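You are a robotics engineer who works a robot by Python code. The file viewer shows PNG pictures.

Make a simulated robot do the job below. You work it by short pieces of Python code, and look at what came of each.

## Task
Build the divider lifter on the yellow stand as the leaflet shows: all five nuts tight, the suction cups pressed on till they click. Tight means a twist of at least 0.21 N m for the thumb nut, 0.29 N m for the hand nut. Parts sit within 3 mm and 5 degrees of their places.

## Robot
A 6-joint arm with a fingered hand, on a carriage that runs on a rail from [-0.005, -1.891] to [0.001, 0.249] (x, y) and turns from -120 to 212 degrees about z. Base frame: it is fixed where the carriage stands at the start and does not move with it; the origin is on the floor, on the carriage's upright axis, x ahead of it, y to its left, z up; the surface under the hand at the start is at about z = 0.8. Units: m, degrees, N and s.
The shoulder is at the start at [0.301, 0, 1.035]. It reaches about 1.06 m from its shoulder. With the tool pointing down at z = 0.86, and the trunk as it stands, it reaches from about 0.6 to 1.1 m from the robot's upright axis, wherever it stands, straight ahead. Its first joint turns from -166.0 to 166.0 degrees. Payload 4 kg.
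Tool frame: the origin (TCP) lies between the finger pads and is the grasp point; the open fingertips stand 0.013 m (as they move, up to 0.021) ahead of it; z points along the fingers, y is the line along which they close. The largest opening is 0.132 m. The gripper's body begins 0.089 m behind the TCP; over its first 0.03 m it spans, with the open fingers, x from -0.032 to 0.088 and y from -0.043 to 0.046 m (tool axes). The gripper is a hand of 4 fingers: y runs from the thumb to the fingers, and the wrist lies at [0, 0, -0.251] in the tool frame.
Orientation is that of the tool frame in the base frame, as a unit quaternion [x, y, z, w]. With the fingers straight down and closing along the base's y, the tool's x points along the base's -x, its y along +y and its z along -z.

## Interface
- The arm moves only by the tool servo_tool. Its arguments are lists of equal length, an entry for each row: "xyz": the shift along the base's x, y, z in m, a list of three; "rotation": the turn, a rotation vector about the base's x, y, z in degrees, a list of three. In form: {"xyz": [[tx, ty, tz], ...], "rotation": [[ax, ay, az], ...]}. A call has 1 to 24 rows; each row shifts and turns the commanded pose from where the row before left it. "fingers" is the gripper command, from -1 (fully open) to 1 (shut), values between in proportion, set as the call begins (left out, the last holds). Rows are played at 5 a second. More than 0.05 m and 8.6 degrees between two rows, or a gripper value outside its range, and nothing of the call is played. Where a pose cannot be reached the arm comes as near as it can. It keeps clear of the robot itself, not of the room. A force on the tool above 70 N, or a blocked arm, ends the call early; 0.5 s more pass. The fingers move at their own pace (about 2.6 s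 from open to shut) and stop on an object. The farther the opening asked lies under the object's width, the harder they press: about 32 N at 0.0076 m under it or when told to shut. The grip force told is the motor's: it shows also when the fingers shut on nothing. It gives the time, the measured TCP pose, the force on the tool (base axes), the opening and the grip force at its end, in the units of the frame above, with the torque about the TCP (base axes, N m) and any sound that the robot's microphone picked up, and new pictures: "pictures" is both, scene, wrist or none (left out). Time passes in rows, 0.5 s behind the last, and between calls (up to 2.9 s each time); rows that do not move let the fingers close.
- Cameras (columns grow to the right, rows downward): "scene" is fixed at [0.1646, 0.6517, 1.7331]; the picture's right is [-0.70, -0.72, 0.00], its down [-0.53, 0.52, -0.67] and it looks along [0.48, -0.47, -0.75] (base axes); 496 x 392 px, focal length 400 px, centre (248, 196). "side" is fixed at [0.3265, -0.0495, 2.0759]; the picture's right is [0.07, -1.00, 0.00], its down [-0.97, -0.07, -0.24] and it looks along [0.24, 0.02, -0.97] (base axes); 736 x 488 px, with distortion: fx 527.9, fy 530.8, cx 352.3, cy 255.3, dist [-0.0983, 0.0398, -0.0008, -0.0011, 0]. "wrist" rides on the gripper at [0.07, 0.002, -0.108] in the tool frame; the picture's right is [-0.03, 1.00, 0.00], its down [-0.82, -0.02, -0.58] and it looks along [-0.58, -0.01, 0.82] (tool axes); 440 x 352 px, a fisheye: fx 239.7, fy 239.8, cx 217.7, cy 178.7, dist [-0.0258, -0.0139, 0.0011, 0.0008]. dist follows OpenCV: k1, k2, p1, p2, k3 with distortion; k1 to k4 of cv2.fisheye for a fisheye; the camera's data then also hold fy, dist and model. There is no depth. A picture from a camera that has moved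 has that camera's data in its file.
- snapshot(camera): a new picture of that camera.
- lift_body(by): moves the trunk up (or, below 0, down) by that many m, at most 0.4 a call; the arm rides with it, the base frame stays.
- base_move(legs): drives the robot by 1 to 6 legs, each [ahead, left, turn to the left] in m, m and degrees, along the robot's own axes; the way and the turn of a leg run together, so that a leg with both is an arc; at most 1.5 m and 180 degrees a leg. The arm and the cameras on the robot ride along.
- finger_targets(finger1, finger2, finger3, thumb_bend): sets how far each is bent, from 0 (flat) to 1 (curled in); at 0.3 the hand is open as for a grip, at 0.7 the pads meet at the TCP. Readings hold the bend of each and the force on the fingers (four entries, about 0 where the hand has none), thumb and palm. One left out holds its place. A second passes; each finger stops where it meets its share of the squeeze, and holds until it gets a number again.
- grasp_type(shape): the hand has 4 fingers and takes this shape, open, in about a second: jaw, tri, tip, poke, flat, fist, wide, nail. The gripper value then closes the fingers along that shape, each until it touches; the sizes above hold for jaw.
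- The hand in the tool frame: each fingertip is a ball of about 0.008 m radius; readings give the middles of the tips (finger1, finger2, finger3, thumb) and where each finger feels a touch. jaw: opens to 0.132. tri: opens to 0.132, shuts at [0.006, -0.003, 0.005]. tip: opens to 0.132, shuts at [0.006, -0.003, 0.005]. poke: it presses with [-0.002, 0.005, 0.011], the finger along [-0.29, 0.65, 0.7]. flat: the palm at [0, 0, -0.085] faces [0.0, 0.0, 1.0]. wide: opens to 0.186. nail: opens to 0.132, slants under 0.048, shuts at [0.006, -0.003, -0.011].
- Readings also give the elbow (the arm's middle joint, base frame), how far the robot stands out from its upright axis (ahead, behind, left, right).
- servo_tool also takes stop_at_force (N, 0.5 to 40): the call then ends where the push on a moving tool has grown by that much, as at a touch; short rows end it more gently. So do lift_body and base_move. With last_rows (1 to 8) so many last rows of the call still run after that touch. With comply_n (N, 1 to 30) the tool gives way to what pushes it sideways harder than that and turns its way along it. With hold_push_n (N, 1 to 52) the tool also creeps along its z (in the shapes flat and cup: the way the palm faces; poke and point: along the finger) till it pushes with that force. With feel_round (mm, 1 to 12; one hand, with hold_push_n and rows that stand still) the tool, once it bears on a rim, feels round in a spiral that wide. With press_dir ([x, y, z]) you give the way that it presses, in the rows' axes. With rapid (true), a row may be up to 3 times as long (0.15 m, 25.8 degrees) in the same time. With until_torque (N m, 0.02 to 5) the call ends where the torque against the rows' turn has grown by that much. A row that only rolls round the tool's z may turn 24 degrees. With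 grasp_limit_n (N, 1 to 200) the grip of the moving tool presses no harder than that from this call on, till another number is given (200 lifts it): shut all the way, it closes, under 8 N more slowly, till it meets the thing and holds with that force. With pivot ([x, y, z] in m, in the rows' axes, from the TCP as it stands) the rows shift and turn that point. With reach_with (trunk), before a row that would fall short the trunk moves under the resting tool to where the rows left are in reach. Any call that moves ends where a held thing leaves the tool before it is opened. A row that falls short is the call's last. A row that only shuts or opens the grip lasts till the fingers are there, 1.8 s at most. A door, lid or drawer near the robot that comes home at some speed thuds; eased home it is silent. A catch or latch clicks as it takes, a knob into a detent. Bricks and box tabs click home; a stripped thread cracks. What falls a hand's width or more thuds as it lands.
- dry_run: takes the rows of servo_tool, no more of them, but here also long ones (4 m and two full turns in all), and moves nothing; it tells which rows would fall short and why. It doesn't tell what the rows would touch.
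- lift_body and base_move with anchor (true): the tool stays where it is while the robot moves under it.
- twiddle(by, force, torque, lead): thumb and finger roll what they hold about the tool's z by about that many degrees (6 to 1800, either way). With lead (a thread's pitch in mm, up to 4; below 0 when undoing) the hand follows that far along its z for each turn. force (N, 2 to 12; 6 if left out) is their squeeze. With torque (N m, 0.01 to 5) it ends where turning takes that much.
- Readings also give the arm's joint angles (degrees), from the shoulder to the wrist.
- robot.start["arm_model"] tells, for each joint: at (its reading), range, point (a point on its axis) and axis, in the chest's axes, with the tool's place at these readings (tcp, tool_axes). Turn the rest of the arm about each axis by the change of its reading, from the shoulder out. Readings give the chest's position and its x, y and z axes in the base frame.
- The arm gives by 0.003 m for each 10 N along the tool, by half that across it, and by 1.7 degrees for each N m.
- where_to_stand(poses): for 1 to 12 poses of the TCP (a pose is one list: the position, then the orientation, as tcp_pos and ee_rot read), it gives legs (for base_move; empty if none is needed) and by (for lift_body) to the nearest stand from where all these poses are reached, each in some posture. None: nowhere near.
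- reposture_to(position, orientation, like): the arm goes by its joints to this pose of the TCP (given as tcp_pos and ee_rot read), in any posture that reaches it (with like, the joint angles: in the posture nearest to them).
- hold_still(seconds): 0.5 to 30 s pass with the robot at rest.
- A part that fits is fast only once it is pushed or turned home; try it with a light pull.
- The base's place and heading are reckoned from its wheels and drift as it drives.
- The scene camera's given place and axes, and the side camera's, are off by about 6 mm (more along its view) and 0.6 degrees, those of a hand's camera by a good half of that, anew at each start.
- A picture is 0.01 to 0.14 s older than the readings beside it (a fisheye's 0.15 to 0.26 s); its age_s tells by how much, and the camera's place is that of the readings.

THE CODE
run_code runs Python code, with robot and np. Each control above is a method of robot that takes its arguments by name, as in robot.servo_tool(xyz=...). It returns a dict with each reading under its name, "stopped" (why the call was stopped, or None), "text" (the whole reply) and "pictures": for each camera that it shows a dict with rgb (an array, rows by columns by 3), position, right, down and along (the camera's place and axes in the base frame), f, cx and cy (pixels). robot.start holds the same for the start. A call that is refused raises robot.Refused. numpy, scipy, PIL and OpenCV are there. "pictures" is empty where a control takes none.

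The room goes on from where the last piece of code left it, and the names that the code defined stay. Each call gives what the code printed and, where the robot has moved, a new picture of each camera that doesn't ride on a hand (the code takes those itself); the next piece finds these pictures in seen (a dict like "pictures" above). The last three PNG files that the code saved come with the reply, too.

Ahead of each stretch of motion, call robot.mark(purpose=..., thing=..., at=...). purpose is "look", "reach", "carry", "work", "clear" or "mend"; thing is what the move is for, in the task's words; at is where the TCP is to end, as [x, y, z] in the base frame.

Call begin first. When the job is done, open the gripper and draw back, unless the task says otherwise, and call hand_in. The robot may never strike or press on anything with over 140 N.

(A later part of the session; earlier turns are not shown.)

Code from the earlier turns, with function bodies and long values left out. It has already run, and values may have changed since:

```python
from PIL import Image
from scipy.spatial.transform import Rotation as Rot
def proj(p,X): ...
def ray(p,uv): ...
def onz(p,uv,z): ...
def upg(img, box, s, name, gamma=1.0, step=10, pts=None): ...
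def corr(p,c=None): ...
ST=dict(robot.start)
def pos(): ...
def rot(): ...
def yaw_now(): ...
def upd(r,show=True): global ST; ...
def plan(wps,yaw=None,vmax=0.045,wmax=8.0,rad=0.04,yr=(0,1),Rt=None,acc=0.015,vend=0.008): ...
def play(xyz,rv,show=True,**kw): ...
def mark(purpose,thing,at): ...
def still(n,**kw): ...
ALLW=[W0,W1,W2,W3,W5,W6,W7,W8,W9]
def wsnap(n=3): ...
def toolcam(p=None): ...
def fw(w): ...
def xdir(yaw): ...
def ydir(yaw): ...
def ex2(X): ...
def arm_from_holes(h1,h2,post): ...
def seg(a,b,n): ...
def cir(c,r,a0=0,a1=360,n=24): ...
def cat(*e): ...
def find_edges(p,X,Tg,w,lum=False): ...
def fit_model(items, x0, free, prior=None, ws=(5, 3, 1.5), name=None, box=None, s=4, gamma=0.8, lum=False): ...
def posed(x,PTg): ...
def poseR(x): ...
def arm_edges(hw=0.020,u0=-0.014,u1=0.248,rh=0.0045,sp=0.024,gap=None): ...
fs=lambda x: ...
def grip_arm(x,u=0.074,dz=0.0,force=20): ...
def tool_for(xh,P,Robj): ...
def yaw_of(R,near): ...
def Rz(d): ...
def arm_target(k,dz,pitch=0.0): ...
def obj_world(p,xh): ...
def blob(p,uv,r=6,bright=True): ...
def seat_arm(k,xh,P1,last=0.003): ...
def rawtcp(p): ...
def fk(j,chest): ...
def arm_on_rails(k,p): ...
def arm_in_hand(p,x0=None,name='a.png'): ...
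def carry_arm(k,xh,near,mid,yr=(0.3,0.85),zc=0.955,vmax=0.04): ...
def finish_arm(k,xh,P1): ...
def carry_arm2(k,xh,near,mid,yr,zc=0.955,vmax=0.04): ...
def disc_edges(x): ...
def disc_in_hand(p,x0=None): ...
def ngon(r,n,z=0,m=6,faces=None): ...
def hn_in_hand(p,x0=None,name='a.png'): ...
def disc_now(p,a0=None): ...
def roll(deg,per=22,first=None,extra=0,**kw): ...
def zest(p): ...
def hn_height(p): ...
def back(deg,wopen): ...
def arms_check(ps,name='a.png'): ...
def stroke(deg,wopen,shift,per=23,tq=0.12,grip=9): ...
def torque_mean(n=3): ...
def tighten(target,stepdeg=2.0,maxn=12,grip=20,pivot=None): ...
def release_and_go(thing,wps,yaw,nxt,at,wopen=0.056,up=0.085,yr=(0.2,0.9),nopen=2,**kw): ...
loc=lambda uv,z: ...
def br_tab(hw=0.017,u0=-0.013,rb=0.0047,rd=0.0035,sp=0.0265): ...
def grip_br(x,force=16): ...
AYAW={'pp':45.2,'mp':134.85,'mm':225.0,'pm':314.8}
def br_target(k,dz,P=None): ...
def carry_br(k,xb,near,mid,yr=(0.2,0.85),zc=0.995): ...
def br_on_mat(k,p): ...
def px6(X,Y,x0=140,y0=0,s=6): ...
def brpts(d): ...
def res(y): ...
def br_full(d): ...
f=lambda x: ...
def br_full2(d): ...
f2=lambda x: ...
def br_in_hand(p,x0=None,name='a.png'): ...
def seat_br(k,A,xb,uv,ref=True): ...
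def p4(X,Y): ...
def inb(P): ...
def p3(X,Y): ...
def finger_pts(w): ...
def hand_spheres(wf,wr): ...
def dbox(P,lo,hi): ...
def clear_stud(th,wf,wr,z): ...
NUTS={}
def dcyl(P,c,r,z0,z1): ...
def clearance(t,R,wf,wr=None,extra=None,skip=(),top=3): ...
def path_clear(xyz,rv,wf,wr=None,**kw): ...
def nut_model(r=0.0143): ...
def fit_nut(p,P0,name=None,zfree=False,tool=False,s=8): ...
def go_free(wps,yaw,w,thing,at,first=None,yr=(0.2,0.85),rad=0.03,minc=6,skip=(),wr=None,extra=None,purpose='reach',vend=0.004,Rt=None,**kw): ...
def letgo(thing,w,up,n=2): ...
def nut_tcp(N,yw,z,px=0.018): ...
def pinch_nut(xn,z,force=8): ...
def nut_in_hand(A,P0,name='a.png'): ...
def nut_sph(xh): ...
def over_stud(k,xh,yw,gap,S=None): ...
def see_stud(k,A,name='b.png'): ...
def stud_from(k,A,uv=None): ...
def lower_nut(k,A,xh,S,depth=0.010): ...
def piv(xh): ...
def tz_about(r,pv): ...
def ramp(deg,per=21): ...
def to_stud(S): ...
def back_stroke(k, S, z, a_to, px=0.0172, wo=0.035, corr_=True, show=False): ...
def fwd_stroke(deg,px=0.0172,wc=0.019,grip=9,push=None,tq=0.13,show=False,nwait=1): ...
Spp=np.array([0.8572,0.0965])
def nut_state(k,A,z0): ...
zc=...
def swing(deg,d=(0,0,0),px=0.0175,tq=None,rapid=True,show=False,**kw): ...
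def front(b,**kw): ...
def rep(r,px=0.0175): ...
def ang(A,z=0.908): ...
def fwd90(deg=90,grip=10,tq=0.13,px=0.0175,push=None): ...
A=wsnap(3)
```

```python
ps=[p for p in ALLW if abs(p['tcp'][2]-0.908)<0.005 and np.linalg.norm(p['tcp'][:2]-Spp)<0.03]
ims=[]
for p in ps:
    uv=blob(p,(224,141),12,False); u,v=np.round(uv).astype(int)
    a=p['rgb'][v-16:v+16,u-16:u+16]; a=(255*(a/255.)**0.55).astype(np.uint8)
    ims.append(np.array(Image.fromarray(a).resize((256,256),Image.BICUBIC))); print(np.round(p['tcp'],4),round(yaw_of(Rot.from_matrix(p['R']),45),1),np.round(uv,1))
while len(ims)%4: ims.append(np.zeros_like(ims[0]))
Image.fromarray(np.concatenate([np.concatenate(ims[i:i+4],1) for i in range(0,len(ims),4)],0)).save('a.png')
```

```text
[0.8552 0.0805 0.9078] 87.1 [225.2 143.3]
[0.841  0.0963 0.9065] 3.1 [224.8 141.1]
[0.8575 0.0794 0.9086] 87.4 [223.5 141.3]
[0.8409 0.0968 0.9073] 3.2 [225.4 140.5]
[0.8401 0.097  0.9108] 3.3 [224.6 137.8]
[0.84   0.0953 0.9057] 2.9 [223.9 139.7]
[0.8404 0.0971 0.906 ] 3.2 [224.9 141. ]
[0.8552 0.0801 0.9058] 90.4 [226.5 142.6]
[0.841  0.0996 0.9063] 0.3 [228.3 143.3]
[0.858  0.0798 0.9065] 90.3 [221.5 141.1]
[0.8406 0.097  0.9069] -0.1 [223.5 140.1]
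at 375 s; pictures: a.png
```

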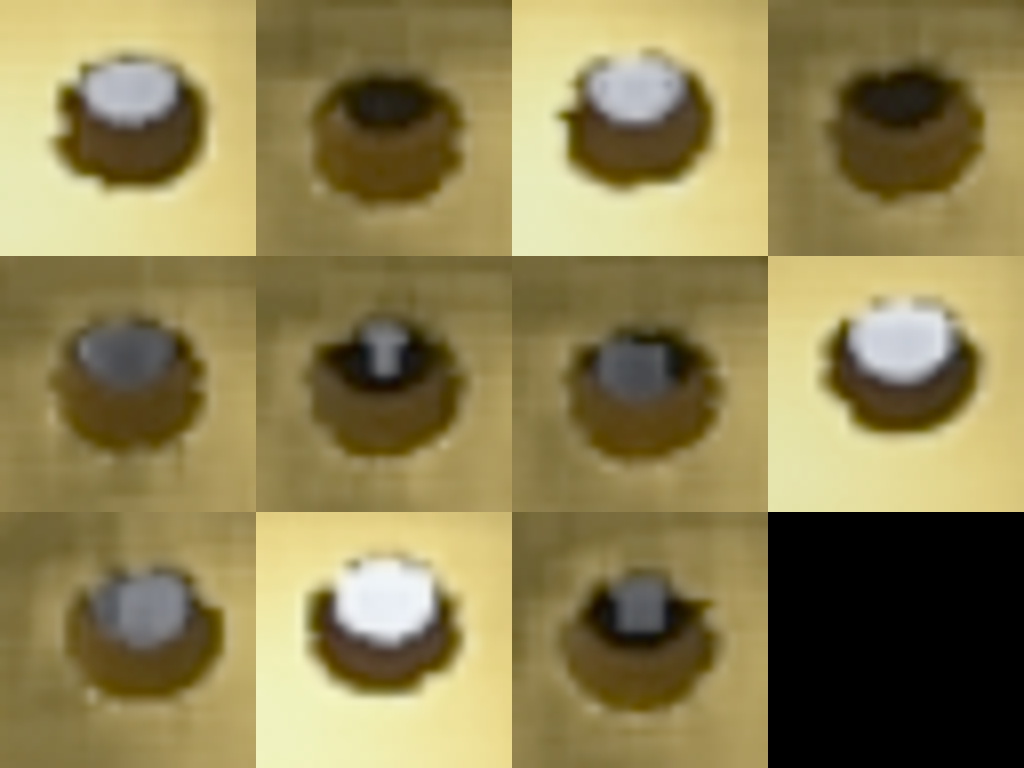

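```python
def run_down(k,n,a_hi=None,span=90,grip=10,log=True):
    a_hi=AYAW[k]+45 if a_hi is None else a_hi
    a_hi+=360*np.round((yaw_now()+span-a_hi)/360)
    for i in range(n):
        front(0.59); r=swing(a_hi-yaw_now())
        if r['stopped']: rep(r); return 'stop'
        if log: a0=ang(wsnap(1),0.906)
        r=fwd90(span,grip); tz=rep(r)
        if log: print('   lag %.0f'%((a0-ang(wsnap(1),0.906)+5)%30-5))
        if r['stopped'] or tz>0.11: return 'seat'
print(run_down('pp',6))
A=wsnap(3); xh,S=nut_state('pp',A,0.907)
```

```text
379.1 [0.8404, 0.0985, 0.9054] yaw -0.1 F [-0.6, -1.1, 0.5] Tz 0.03 ff [9.2, 0.0, 0.0, 0.0, 8.6, 0.1] [0.0201, 0.0049, -0.0054, -0.0191] None []
   lag 12
383.2 [0.8408, 0.0962, 0.9048] yaw 0.3 F [-2.8, -0.6, -0.1] Tz 0.03 ff [9.0, 0.1, 0.0, 0.0, 8.9, 0.0] [0.0191, 0.0049, -0.0053, -0.0198] None []
   lag 4
387.3 [0.8407, 0.0979, 0.9045] yaw 0.0 F [0.0, -0.8, -0.2] Tz 0.04 ff [4.5, 0.0, 0.0, 0.0, 3.5, 0.0] [0.0201, 0.0065, -0.0056, -0.0191] None []
   lag 15
391.4 [0.8404, 0.0974, 0.9043] yaw 0.1 F [-1.8, -1.4, -0.4] Tz 0.04 ff [7.5, 0.1, 0.0, 0.1, 6.4, 0.1] [0.0198, 0.0045, -0.0055, -0.019] None []
   lag 4
395.5 [0.8394, 0.0978, 0.905] yaw 0.2 F [-1.8, 0.7, 0.2] Tz -0.00 ff [4.9, 0.0, 0.1, 0.0, 6.0, 0.0] [0.0216, 0.0062, -0.0058, -0.019] None []
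   lag 9
399.4 [0.8405, 0.0967, 0.9045] yaw -0.2 F [4.6, 0.0, -0.3] Tz 0.05 ff [9.7, 0.1, 0.0, 0.0, 8.8, 0.1] [0.0198, 0.0054, -0.0064, -0.0184] None []
   lag 23
None
nut in tool [ 0.0163  0.0008 -0.0029] [14.8 -0.5 -0.6] 0.0044 [0.5 0.5] 0.27 94
nut top by size 0.9073 by parallax 0.9104 stud [0.8584 0.0948 0.89  ]
at 399 s; pictures: scene, side, a.png
```

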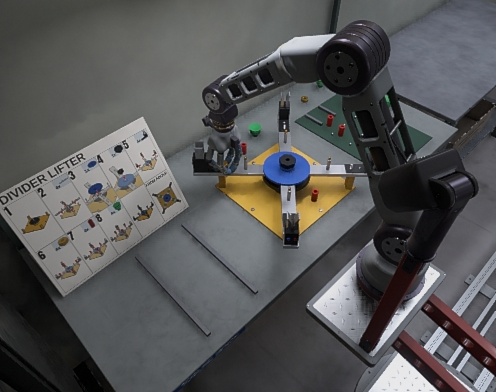

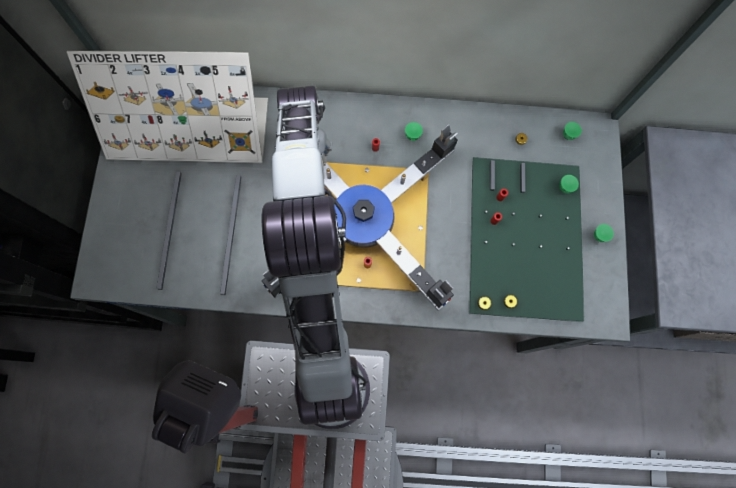

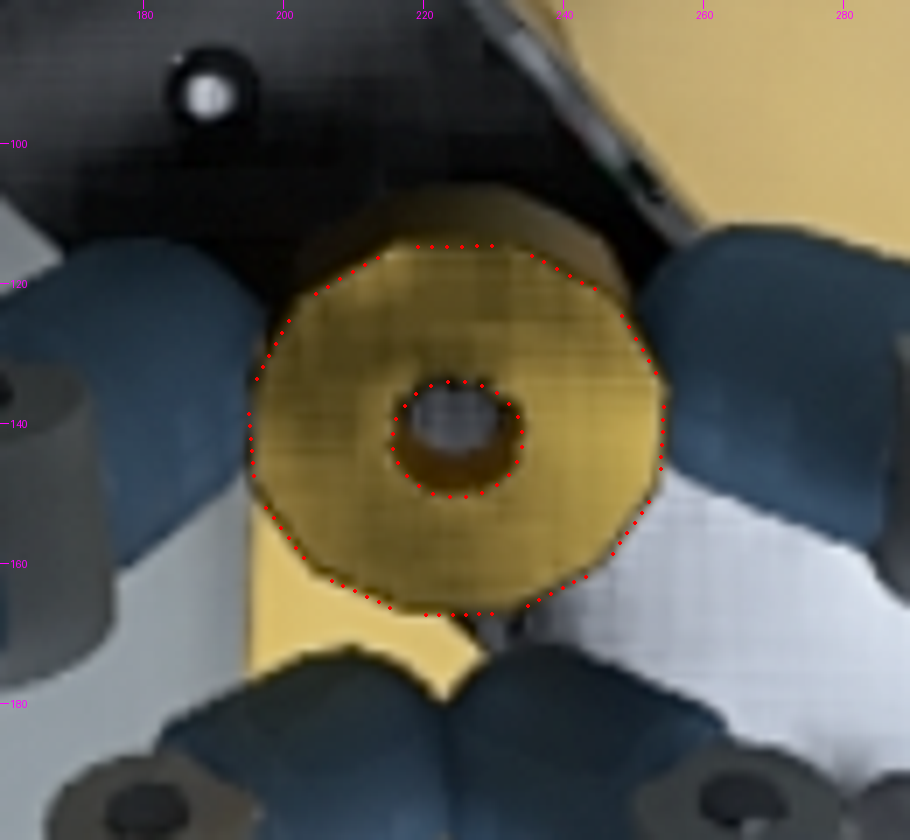

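```python
def fwd90(deg=90,grip=10,tq=0.13,px=0.0175,push=None,nw=2,lead=0.001):
    pv=rot().as_matrix()@[px,0.001,0]; pv[2]=0; kw={}
    if push: n=int(np.ceil(deg/8.5)); a=np.full(n,deg/n); kw['hold_push_n']=push
    else: a=ramp(deg,23); kw['rapid']=True
    rv=np.r_[np.zeros((nw,3)),np.outer(a,[0,0,-1])]; xyz=np.zeros_like(rv)
    if not push and pos()[2]>0.9036: xyz[nw:,2]=-a/360*lead
    return play(xyz,rv,show=False,pivot=np.round(pv,5).tolist(),fingers=1,grasp_limit_n=grip,until_torque=tq,**kw)
print(run_down('pp',7))
A=wsnap(3); xh,S=nut_state('pp',A,0.905)
```

```text
403.7 [0.8403, 0.0965, 0.9048] yaw 0.1 F [-4.6, -0.2, 0.6] Tz -0.01 ff [8.1, 0.0, 0.1, 0.0, 7.5, 0.1] [0.0187, 0.0067, -0.0048, -0.0202] None []
   lag 21
408.2 [0.8396, 0.0981, 0.9031] yaw 0.0 F [-2.0, -0.3, 1.0] Tz 0.02 ff [9.4, 0.0, 0.0, 0.0, 9.1, 0.0] [0.02, 0.0058, -0.0048, -0.0183] None []
   lag -0
412.7 [0.8388, 0.0972, 0.9039] yaw 0.5 F [-0.6, 1.1, -1.0] Tz 0.02 ff [7.8, 0.0, 0.1, 0.0, 8.7, 0.1] [0.0214, 0.0052, -0.0046, -0.0192] None []
   lag 4
417.8 [0.8389, 0.097, 0.9039] yaw 0.1 F [-1.8, 0.9, -2.2] Tz 0.05 ff [6.8, 0.1, 0.1, 0.0, 8.5, 0.1] [0.0203, 0.0052, -0.0046, -0.0198] None []
   lag -3
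422.9 [0.8393, 0.0963, 0.9022] yaw 0.1 F [-3.2, 1.9, 1.2] Tz -0.04 ff [8.1, 0.0, 0.0, 0.0, 10.1, 0.1] [0.0195, 0.0052, -0.0046, -0.019] None []
   lag 2
427.0 [0.8394, 0.0967, 0.9052] yaw 0.3 F [1.0, 0.2, -0.1] Tz -0.00 ff [3.8, 0.0, 0.1, 0.0, 4.7, 0.0] [0.0215, 0.0057, -0.0069, -0.0206] None []
   lag 17
431.4 [0.8386, 0.0955, 0.904] yaw 3.4 F [-2.2, -0.2, -0.5] Tz 0.06 ff [7.2, 0.1, 0.0, 0.0, 7.2, 0.1] [0.0212, 0.0057, -0.0044, -0.0176] stopped in row 7: the torque grew by the amount asked; the commanded pose is now the measured one []
   lag 9
seat
nut in tool [ 0.02    0.0009 -0.0012] [ 5.4 -1.8 -0.7] 0.0043 [0.6 0.5] 0.22 87
nut top by size 0.9050 by parallax 0.9040 stud [0.8585 0.0969 0.89  ]
at 431 s; pictures: scene, side, a.png
```

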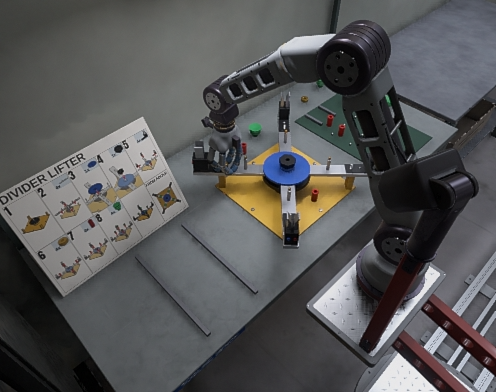

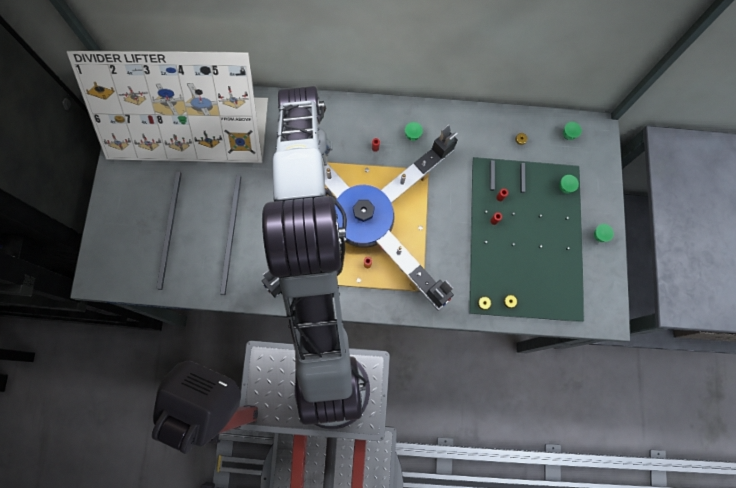

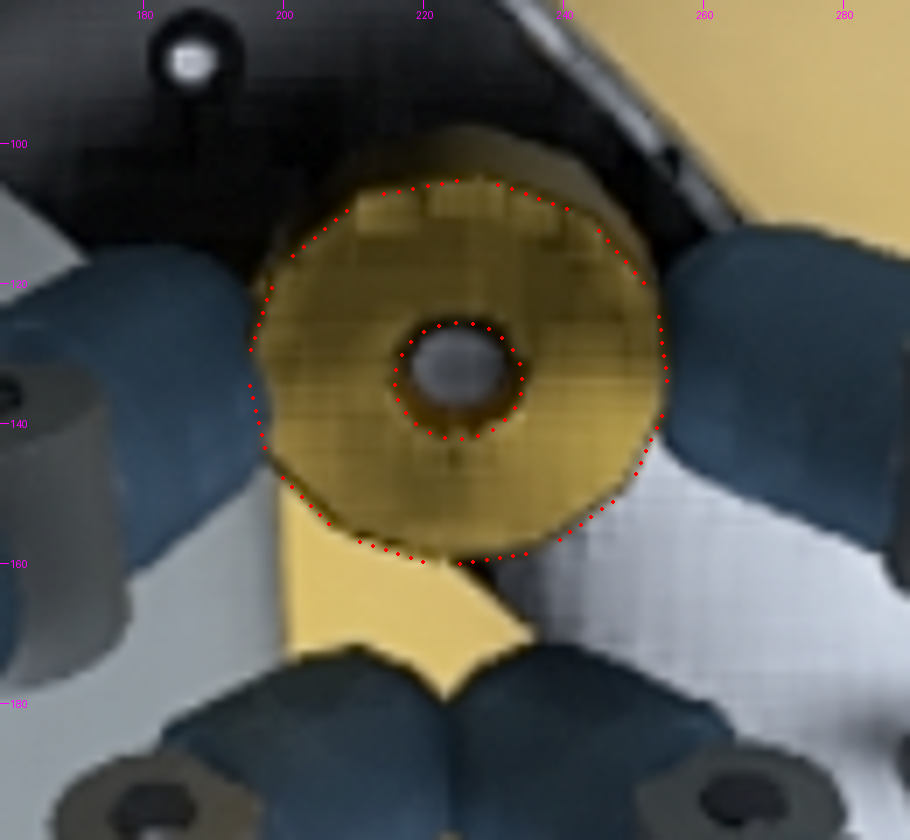

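```python
def regrip(k,xh,a_to,z=0.9035,px=0.018):
    a0=np.degrees(xh[3])%30; deg=a_to-yaw_now(); deg+=((15-(a0+deg))+15)%30-15
    d=rot().as_matrix()@np.r_[xh[0]-px,xh[1]-0.001,0]; d[2]=z-pos()[2]
    front(0.59); r=swing(deg,d=d,px=px); rep(r,px); return r
def tq_turn(deg,per,tq,grip,px=0.018,nw=3):
    pv=rot().as_matrix()@[px,0.001,0]; pv[2]=0; n=int(deg/per)
    rv=np.r_[np.zeros((nw,3)),[[0,0,-per]]*n]; r=play(np.zeros_like(rv),rv,show=False,pivot=np.round(pv,5).tolist(),fingers=1,grasp_limit_n=grip,until_torque=tq)
    print(r['grip_force'],r['torque']); return rep(r,px)
regrip('pp',xh,73)
A=wsnap(2); print(ang(A,0.904))
tz=tq_turn(50,2.5,0.24,28)
A=wsnap(3); xh,S=nut_state('pp',A,0.904)
```

```text
433.6 [0.8515, 0.0796, 0.9037] yaw 73.2 F [0.3, -0.1, 0.2] Tz 0.02 ff [0.0, 0.0, 0.1, 0.1, 0.0, 0.0] [0.0257, 0.0057, -0.0044, -0.0265] None []
15.066933636196724
28.3 [0.0, 0.0, 0.19]
437.6 [0.8448, 0.0824, 0.9028] yaw 51.2 F [0.5, -1.5, 0.3] Tz 0.21 ff [26.8, 0.0, 0.1, 0.0, 25.7, 0.1] [0.0191, 0.0053, -0.0039, -0.0164] stopped in row 13: the torque grew by the amount asked; the commanded pose is now the measured one []
nut in tool [ 0.0165  0.0013 -0.    ] [ 4.3 -1.5 -0.6] 0.0046 [0.5 0.5] 0.14 81
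nut top by size 0.9032 by parallax 0.9046 stud [0.8579 0.0952 0.89  ]
at 438 s; pictures: scene, side, a.png
```

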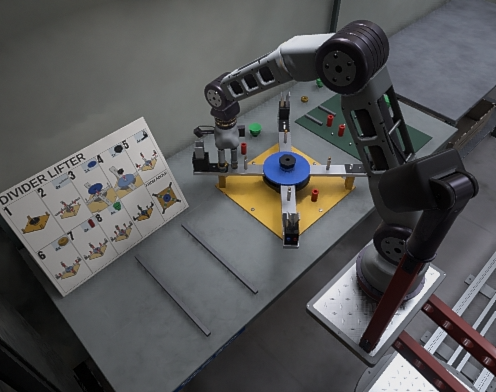

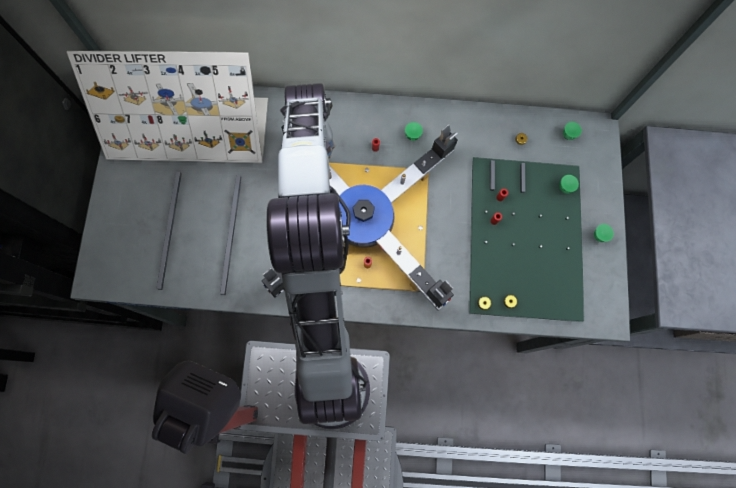

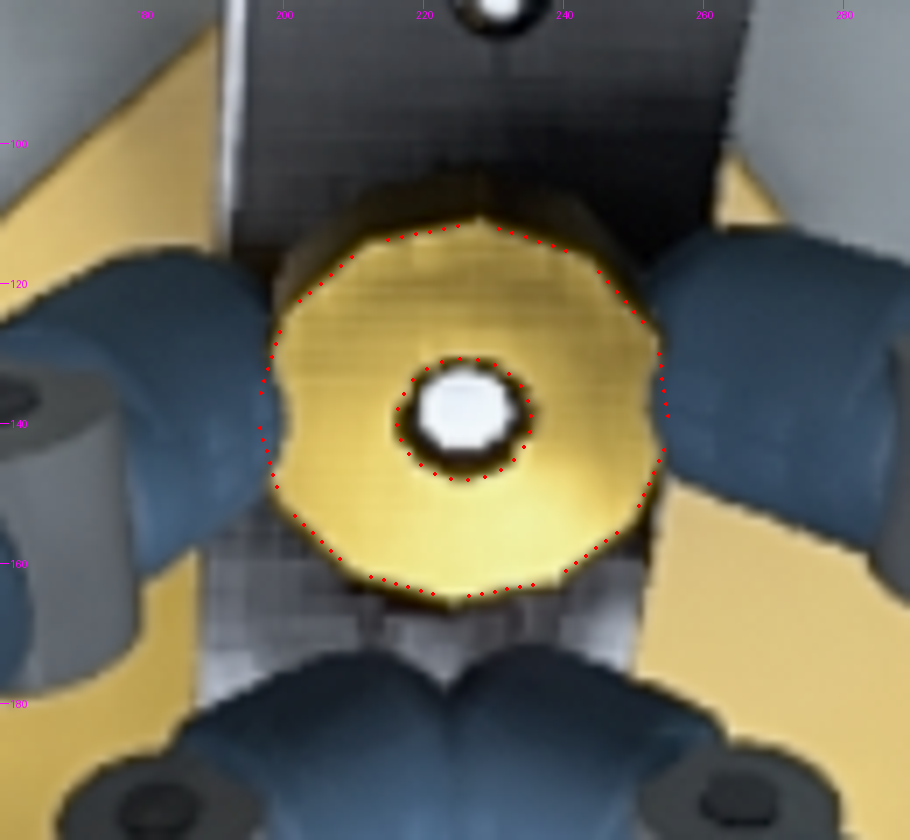

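```python
def tight_steps(target=0.31,stepdeg=4,maxn=6,grip=30,px=0.017,amin=None):
    for i in range(maxn):
        pv=rot().as_matrix()@[px,0.001,0]; pv[2]=0
        r=play(np.zeros((2,3)),[[0,0,-stepdeg/2]]*2,show=False,pivot=np.round(pv,5).tolist(),fingers=1,grasp_limit_n=grip)
        tz=rep(r,px)
        if tz>=target or r['stopped'] or (amin is not None and yaw_now()<amin+stepdeg): break
    return tz
tight_steps()
A=wsnap(3); xh,S=nut_state('pp',A,0.904)
```

```text
438.5 [0.846, 0.0836, 0.903] yaw 47.5 F [1.8, -1.2, -0.3] Tz 0.28 ff [30.0, 0.1, 0.1, 0.1, 27.7, 0.0] [0.0191, 0.0053, -0.0039, -0.0164] None []
440.1 [0.8446, 0.0853, 0.9037] yaw 43.4 F [0.6, 0.2, 0.4] Tz 0.32 ff [29.7, 0.1, 0.0, 0.1, 29.3, 0.1] [0.0191, 0.0053, -0.0039, -0.0164] None []
nut in tool [ 0.0164  0.0014 -0.0001] [21.1 -1.5 -1. ] 0.0046 [0.6 0.5] 0.23 75
nut top by size 0.9040 by parallax 0.9049 stud [0.8589 0.0952 0.89  ]
at 440 s; pictures: scene, side, a.png
```

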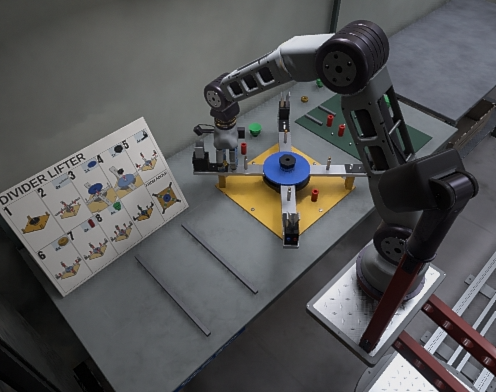

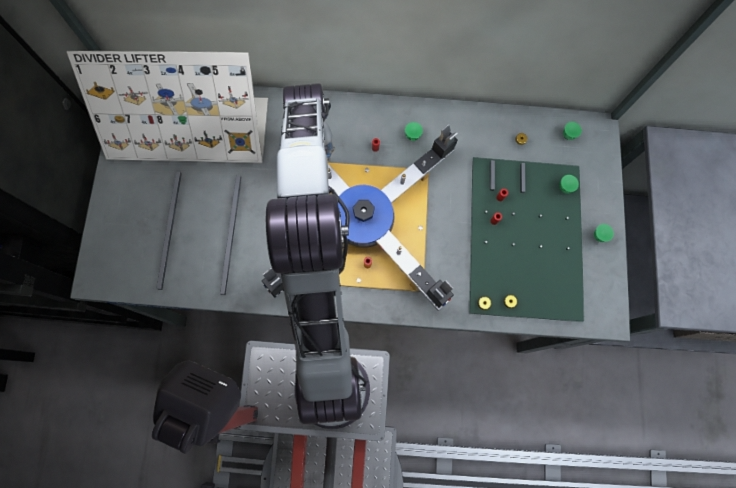

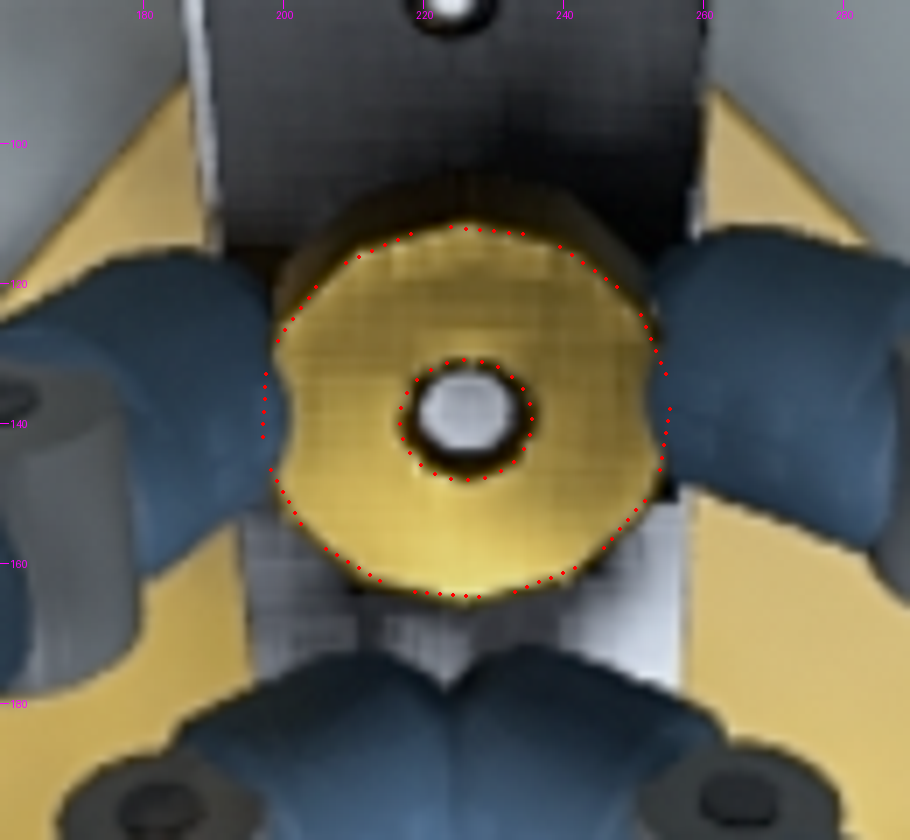

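```python
NUTS['pp']=0.32
N=np.array([0.5492,-0.4146,0.822]); G=nut_tcp(N,138.5,0.8205); p0=pos()
ok=go_free([[p0[0],p0[1],0.965],[0.66,-0.24,0.965],[G[0],G[1],0.90],G+[0,0,0.03]],138.5,0.038,'thumb nut',G,first=letgo('thumb nut',0.038,0.06),yr=(0.15,0.85),skip=('nutpp','tabpp','studpp','armpp'),minc=8,rad=0.04)
if ok:
    A=wsnap(4); xn=fit_nut(A,N,'a.png')
```

```text
every row is in reach 19 [('postpp', (23.0, 2)), ('legpp', (28.2, 0)), ('hn', (30.8, 5)), ('postmm', (43.9, 8))]
t 442.6 pos [0.8447, 0.0853, 0.9039] yaw 42.7 tilt [-0.  -0.3] F [0.5, 0.7, -0.7] T [-0.01, -0.02, 0.02] w 0.0393 g 0.1 stop None
   | mean force: [-0.22, 0.01, -0.49]
   | joints allow a turn about the tool's z of: [110.0, -230.0]
[0.0, 0.0, 0.1, 0.0, 0.1, 0.0]
t 446.9 pos [0.5604, -0.4288, 0.8481] yaw 137.9 tilt [-0.3 -0.1] F [-0.4, -0.5, 0.4] T [-0.03, -0.03, 0.01] w 0.0393 g 0.1 stop None
   | joints allow a turn about the tool's z of: [280.0, -60.0]
[ 0.5476 -0.4144  0.822 ] ang 3.8 [0.0145 0.0045] 0.1 64
at 447 s; pictures: scene, side, a.png
```

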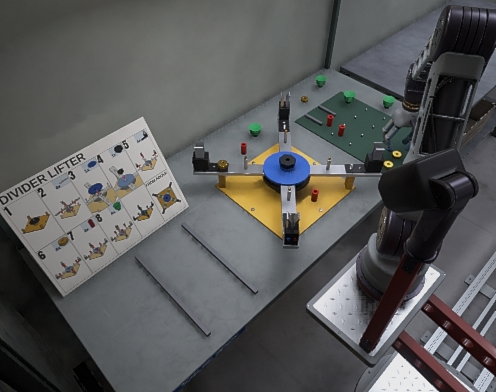

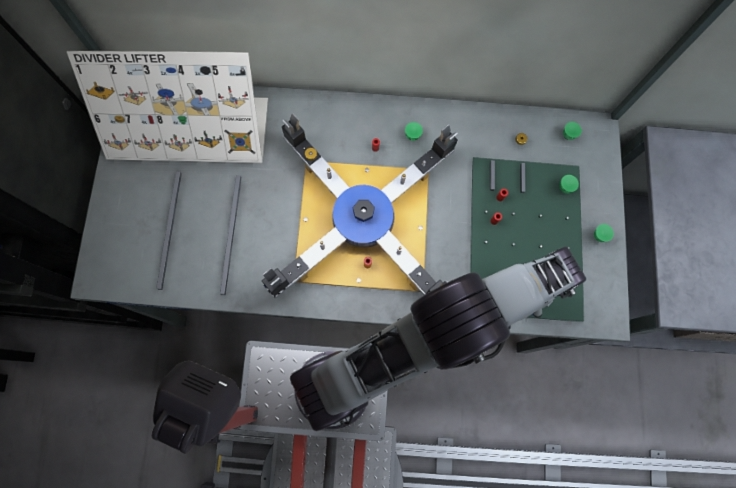

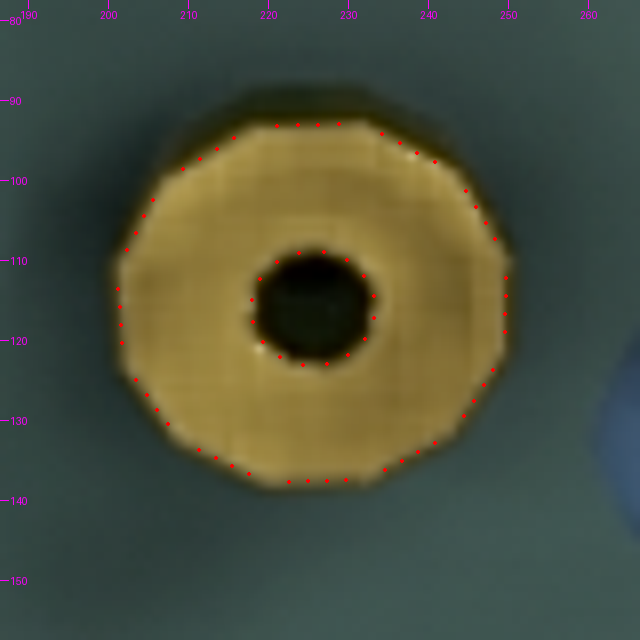

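```python
def pinch_nut(xn,z,force=9):
    yw=np.degrees(xn[3])+15; yw+=30*np.round((yaw_now()-yw)/30)
    G=nut_tcp(xn,yw,z); mark('reach','thumb nut',G)
    xyz,rv=plan([G+[0,0,0.012],G],yaw=yw,yr=(0,0.5),vmax=0.01,vend=0.002,rad=0.005); r=play(xyz,rv)
    if r['stopped']: return None,None
    still(7,fingers=1,grasp_limit_n=force); print(ST['fingertips'],ST['finger forces'])
    if ST['finger forces'][0]<5: still(2,fingers=1,grasp_limit_n=force); print(ST['finger forces'])
    A=wsnap(4); P0=A['R'].T@(xn[:3]-A['tcp'])
    return A,nut_in_hand(A,P0)
def carry_nut(k,xh,mid,near,zc=0.968,yr=(0.2,0.85)):
    yw=AYAW[k]+45; yw+=360*np.round((near-yw)/360); T=over_stud(k,xh,yw,0.007); p0=pos()
    ok=go_free([[p0[0],p0[1],zc-0.02*(len(mid)>0)]]+mid+[[T[0],T[1],zc],T],yw,0.026,'thumb nut',T-[0,0,0.015],wr=0.0,extra=nut_sph(xh),purpose='carry',skip=('stud'+k,),rad=0.035,vend=0.003,minc=5,yr=yr)
    if not ok: return None,xh
    print(ST['finger forces'],ST['joint angles']); A=wsnap(4); xh=nut_in_hand(A,xh[:3]); see_stud(k,A); print(stud_from(k,A),A['tcp']+A['R']@xh[:3])
    return A,xh
A,xh=pinch_nut(xn,0.8208)
if ST['finger forces'][0]>5 and abs(xh[0]-0.018)<0.003:
    A,xh=carry_nut('mp',xh,[[0.635,-0.25,0.968]],180)
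```

```text
t 448.0 pos [0.5612, -0.4256, 0.8231] yaw 138.9 tilt [-0.1 -0.1] F [0.2, -0.5, 0.3] T [-0.02, -0.01, 0.0] w 0.0393 g 0.0 stop None
   | joints allow a turn about the tool's z of: [280.0, -60.0]
t 450.5 pos [0.5612, -0.4256, 0.8232] yaw 138.9 tilt [-0.1 -0.1] F [-1.0, 0.1, 0.7] T [-0.03, 0.01, -0.02] w 0.0186 g 8.8 stop None
   | mean force: [-0.08, 0.03, 0.08]
   | touch: [[0.017, 0.0141, 0.0048], -, -, [0.0171, -0.0156, 0.0045]]
   | joints allow a turn about the tool's z of: [280.0, -60.0]
[[0.0183, 0.0197, 0.0039], [-0.0179, 0.0053, 0.0051], [-0.0183, -0.0061, 0.0046], [0.0186, -0.0214, 0.0054]] [6.6, 0.0, 0.0, 0.0, 6.4, 0.0]
nut in tool [ 0.0176 -0.0008  0.0001] [15.  -1.2 -0.1] 0.0045 [0.5 0.4] 0.1 96
every row is in reach 19 [('blockmp', (9.6, 18)), ('jawmp', (21.5, 16)), ('postmm', (22.1, 10)), ('postmp', (25.6, 15))]
t 454.8 pos [0.6001, 0.0959, 0.9238] yaw 179.8 tilt [-0.1 -0.1] F [-1.2, 0.1, 0.2] T [0.0, -0.01, 0.0] w 0.0168 g 8.8 stop None
   | touch: [[0.0155, 0.0143, 0.0053], -, -, [0.0167, -0.0154, 0.004]]
   | joints allow a turn about the tool's z of: [240.0, -100.0]
[6.4, 0.0, 0.0, 0.1, 6.3, 0.0] [-18.6, -3.8, 0.0, 139.3, -0.1, 44.6, -71.3]
nut in tool [ 0.0156 -0.0003 -0.0004] [16.5 -1.8 -0.3] 0.0046 [0.5 0.5] 0.26 92
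(array([0.58288958, 0.09678345, 0.89      ]), array([254.77582256,  84.8513028 ])) [0.58427303 0.09585551 0.92464687]
at 455 s; pictures: scene, side, a.png, b.png
```

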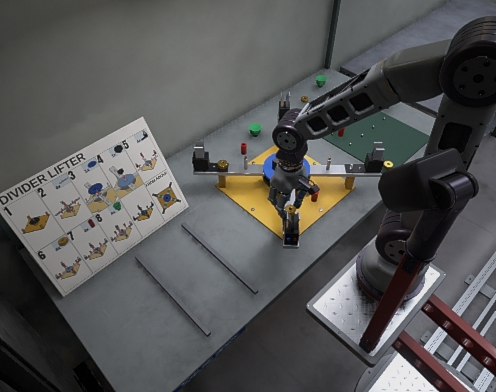

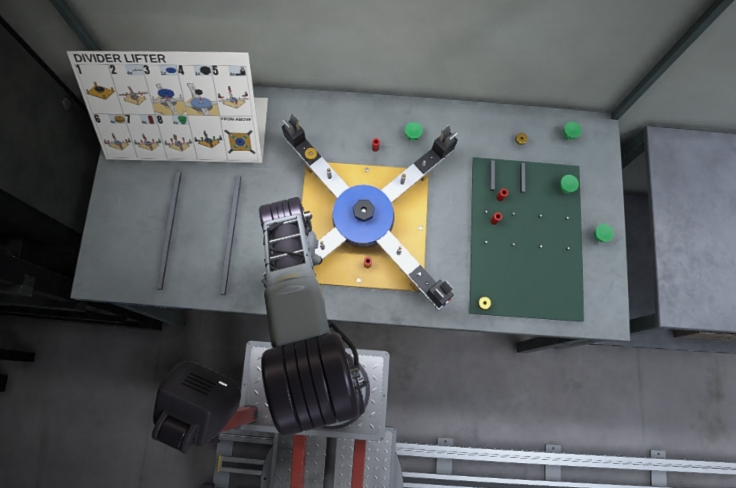

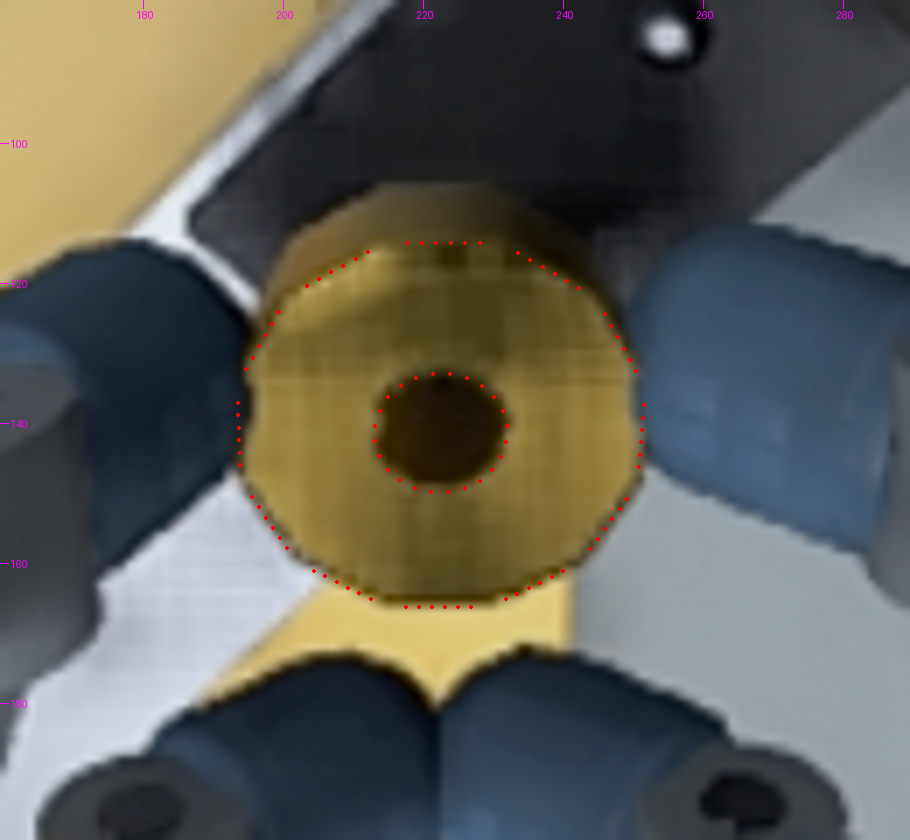

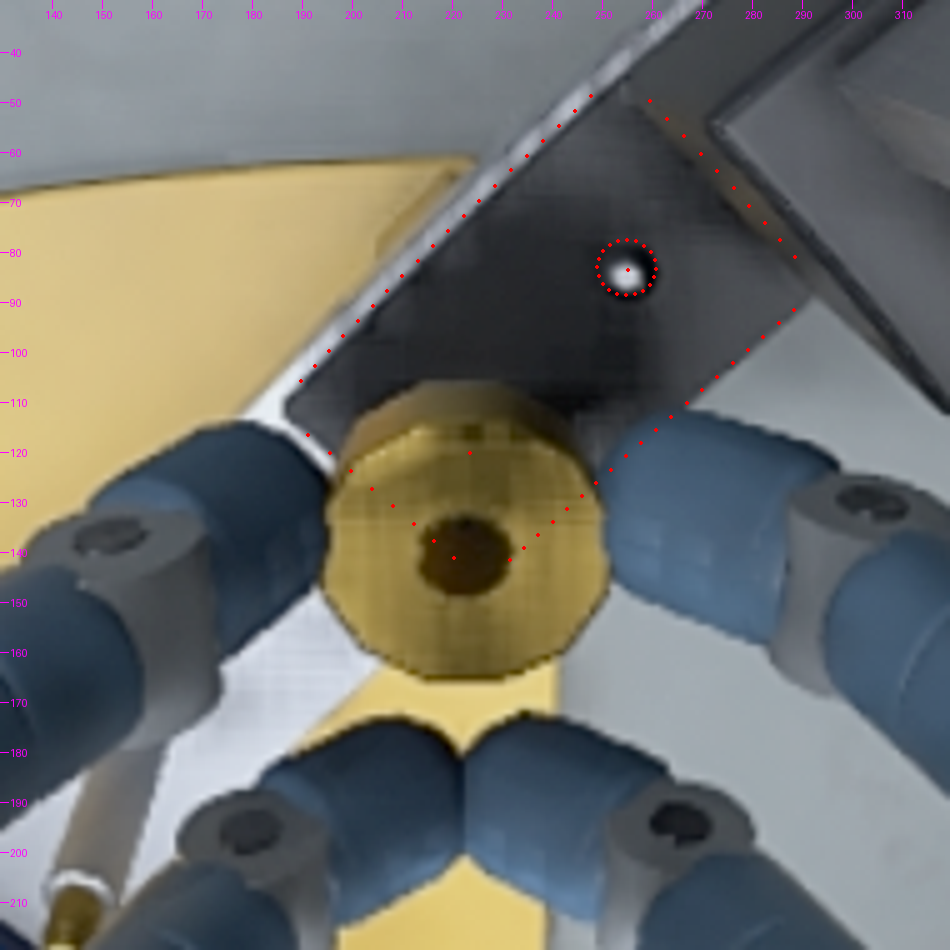

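```python
S,uv=stud_from('mp',A)
A,xh=lower_nut('mp',A,xh,S,depth=0.0105)
N=A['tcp']+A['R']@xh[:3]
if N[2]<0.912:
    mark('work','thumb nut',over_stud('mp',xh,AYAW['mp']-45,-0.009))
    r=play(np.zeros((11,3)),[[0,0,-8.15]]*11,pivot=piv(xh),hold_push_n=2,until_torque=0.15); rep(r,xh[0])
    A=wsnap(3); xh,S=nut_state('mp',A,0.909)
```

```text
shift [-0.00138345  0.00092794  0.        ] gap 0.007646874808229676
t 457.5 pos [0.597, 0.0974, 0.9092] yaw 179.8 tilt [-0.1 -0.1] F [-1.8, -0.6, 1.0] T [-0.01, -0.01, 0.0] w 0.0167 g 8.6 stop stopped in row 10: the force on the tool changed by as much as was asked; the commanded pose now lies on the row's line, as far along as the tool got
   | touch: [[0.0158, 0.0138, 0.0041], -, -, [0.0168, -0.0152, 0.0048]]
   | joints allow a turn about the tool's z of: [240.0, -100.0]
   | stopped in row 10: the force on the tool changed by as much as was asked; the commanded pose now lies on the row's line, as far along as the tool got
[-0.83, -0.48, 0.53] [6.3, 0.0, 0.0, 0.0, 6.7, 0.1]
nut in tool [ 0.0155 -0.0007 -0.0015] [15.1 -1.6 -0. ] 0.0044 [0.5 0.5] 0.25 90
nut top [0.58214359 0.09682257 0.91156418] on stud by 0.005435820549992476 stud (array([0.58282445, 0.09729001, 0.89      ]), array([256.90714389,  94.57447641]))
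t 460.7 pos [0.5838, 0.0818, 0.9094] yaw 90.3 tilt [0.1 0.1] F [-2.0, 3.5, -0.4] T [-0.03, -0.01, 0.03] w 0.0159 g 9.2 stop None
   | touch: [[0.0166, 0.0146, 0.0044], -, -, [0.0171, -0.0145, 0.005]]
   | joints allow a turn about the tool's z of: [150.0, -190.0]
460.7 [0.5838, 0.0818, 0.9094] yaw 90.3 F [-2.0, 3.5, -0.4] Tz -0.00 ff [6.7, 0.0, 0.0, 0.1, 7.7, 0.1] [0.0196, 0.0053, -0.0061, -0.0199] None []
nut in tool [ 0.0146 -0.0008  0.0012] [14.8 -0.2  0.3] 0.0047 [0.5 0.4] 0.11 91
nut top by size 0.9086 by parallax 0.9122 stud [0.5841 0.0985 0.89  ]
at 461 s; pictures: scene, side, a.png
```

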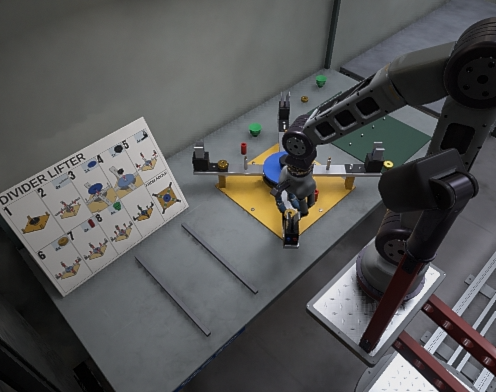

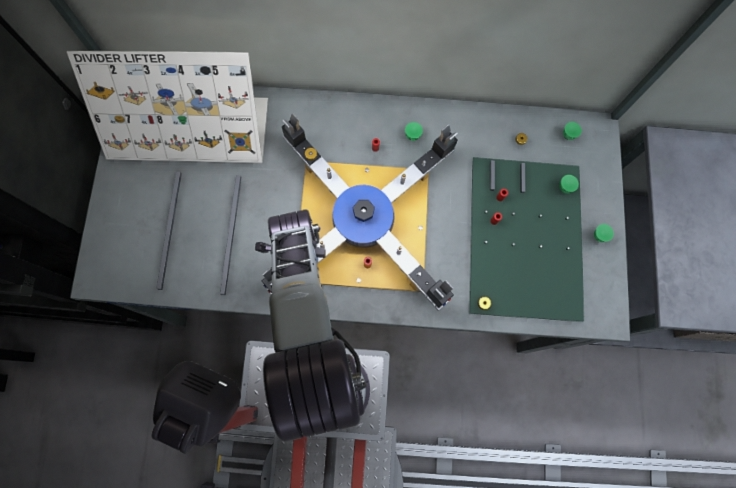

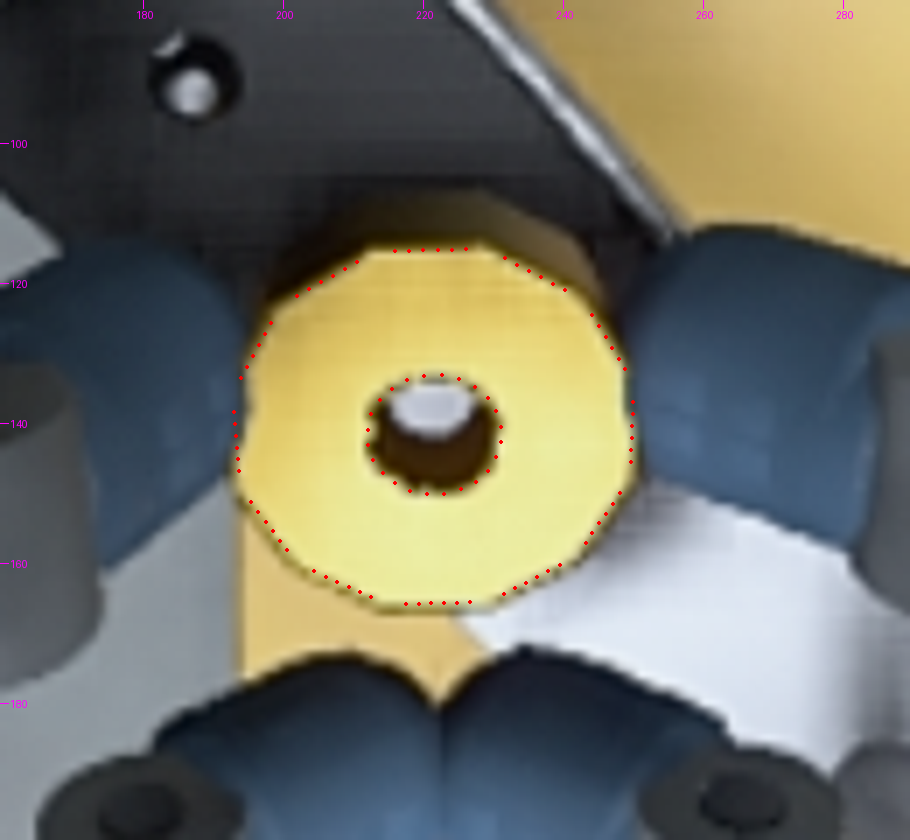

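```python
def nut_xy(A,ztop):
    tc=toolcam(A); P0=np.array([0.0175,0.001,A['tcp'][2]-ztop]); g=A['rgb'].astype(float)
    P0=onz(tc,blob(A,proj(tc,[P0])[0],13,False),P0[2]); best=None
    f=lambda x: posed(x[:6],ngon(0.0145,12,m=6))
    for a in (0,10,20):
        x,sd,e,n=fit_model([(tc,f)],[*P0,np.radians(a),0,0],[0,1,3],ws=(6,4,2,1.5))
        if best is None or e<best[1]: best=(x,e)
    return best
def run_down(k,n,i0=0,span=90,grip=10,px=0.0177,a_hi=None,pushes=(1,)):
    a_hi=AYAW[k]+45 if a_hi is None else a_hi
    a_hi+=360*np.round((yaw_now()+span-a_hi)/360)
    for i in range(i0,i0+n):
        ztop=max(0.904,0.9088-0.00026*i)
        front(0.594); A=wsnap(2); x,e=nut_xy(A,ztop); off=np.r_[x[0]-px,x[1]-0.0005,0]
        if e>0.6 or np.linalg.norm(off)>0.006: print('bad fit',x,e); return 'fit'
        d=rot().as_matrix()@off*(0.8 if np.linalg.norm(off)>0.0008 else 0); dz=ztop-0.0008-pos()[2]; d[2]=0.7*dz if abs(dz)>0.001 else 0
        a0=(np.degrees(x[3])+a_hi-yaw_now())%30
        r=swing(a_hi-yaw_now(),d=d,px=px)
        if r['stopped']: rep(r); return 'stop'
        r=fwd90(span,grip,px=px,nw=3,push=3 if i in pushes else None); print(i,np.round(off[:2]*1000,1),'a %.0f'%a0,end=' '); tz=rep(r,px)
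        if r['stopped'] or tz>0.12: return 'seat'
print(run_down('mp',9,1))
A=wsnap(3); xh,S=nut_state('mp',A,0.907)
```

```text
1 [-1.8 -1.2] a 14 466.3 [0.583, 0.079, 0.9053] yaw 89.7 F [0.8, -1.4, 0.1] Tz 0.06 ff [8.9, 0.1, 0.1, 0.0, 8.5, 0.0] [0.0189, 0.0046, -0.0053, -0.0193] None []
2 [-1.  -0.6] a 1 470.7 [0.582, 0.079, 0.9054] yaw 89.5 F [1.7, 0.3, 0.0] Tz 0.05 ff [8.7, 0.0, 0.0, 0.1, 7.8, 0.0] [0.0215, 0.0054, -0.0045, -0.0178] None []
3 [0.5 0.4] a 16 475.1 [0.5812, 0.0794, 0.9052] yaw 89.6 F [-0.2, 0.1, 0.3] Tz 0.04 ff [8.4, 0.0, 0.0, 0.1, 9.1, 0.0] [0.0204, 0.0054, -0.0045, -0.0192] None []
4 [ 0.2 -0.1] a 14 479.6 [0.5819, 0.079, 0.9071] yaw 89.7 F [2.0, -0.7, 0.2] Tz 0.03 ff [10.3, 0.1, 0.1, 0.0, 8.6, 0.0] [0.0197, 0.0053, -0.005, -0.0191] None []
5 [-0.5  1. ] a 11 483.8 [0.5829, 0.0791, 0.9059] yaw 89.7 F [-1.6, -2.0, 1.3] Tz 0.01 ff [8.3, 0.1, 0.0, 0.1, 10.1, 0.0] [0.0193, 0.0053, -0.005, -0.0196] None []
6 [-0.4 -1.1] a 10 488.3 [0.5817, 0.0786, 0.9053] yaw 89.7 F [-1.3, -0.8, 0.5] Tz 0.05 ff [3.2, 0.0, 0.0, 0.1, 4.9, 0.1] [0.0221, 0.0067, -0.0063, -0.0205] None []
7 [ 0.4 -0.3] a 10 493.4 [0.5814, 0.0779, 0.9049] yaw 90.0 F [-2.2, 2.8, 0.7] Tz 0.02 ff [7.2, 0.0, 0.1, 0.0, 9.1, 0.0] [0.0203, 0.0056, -0.0057, -0.0186] None []
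8 [ 1.2 -0.2] a 9 498.4 [0.5821, 0.0789, 0.9045] yaw 89.5 F [-2.0, -2.3, -0.2] Tz 0.02 ff [7.7, 0.0, 0.0, 0.0, 10.0, 0.1] [0.0198, 0.0056, -0.005, -0.0176] None []
9 [-0.1 -0.6] a 30 503.4 [0.5825, 0.0782, 0.9045] yaw 89.7 F [-0.1, -0.5, -0.3] Tz -0.00 ff [8.5, 0.1, 0.0, 0.0, 8.8, 0.0] [0.0196, 0.0049, -0.0062, -0.0194] None []
None
nut in tool [ 0.0181  0.0004 -0.0019] [25.1 -0.3 -0.3] 0.0046 [0.4 0.4] 0.18 96
nut top by size 0.9062 by parallax 0.9072 stud [0.5833 0.0968 0.89  ]
at 503 s; pictures: scene, side, a.png
```

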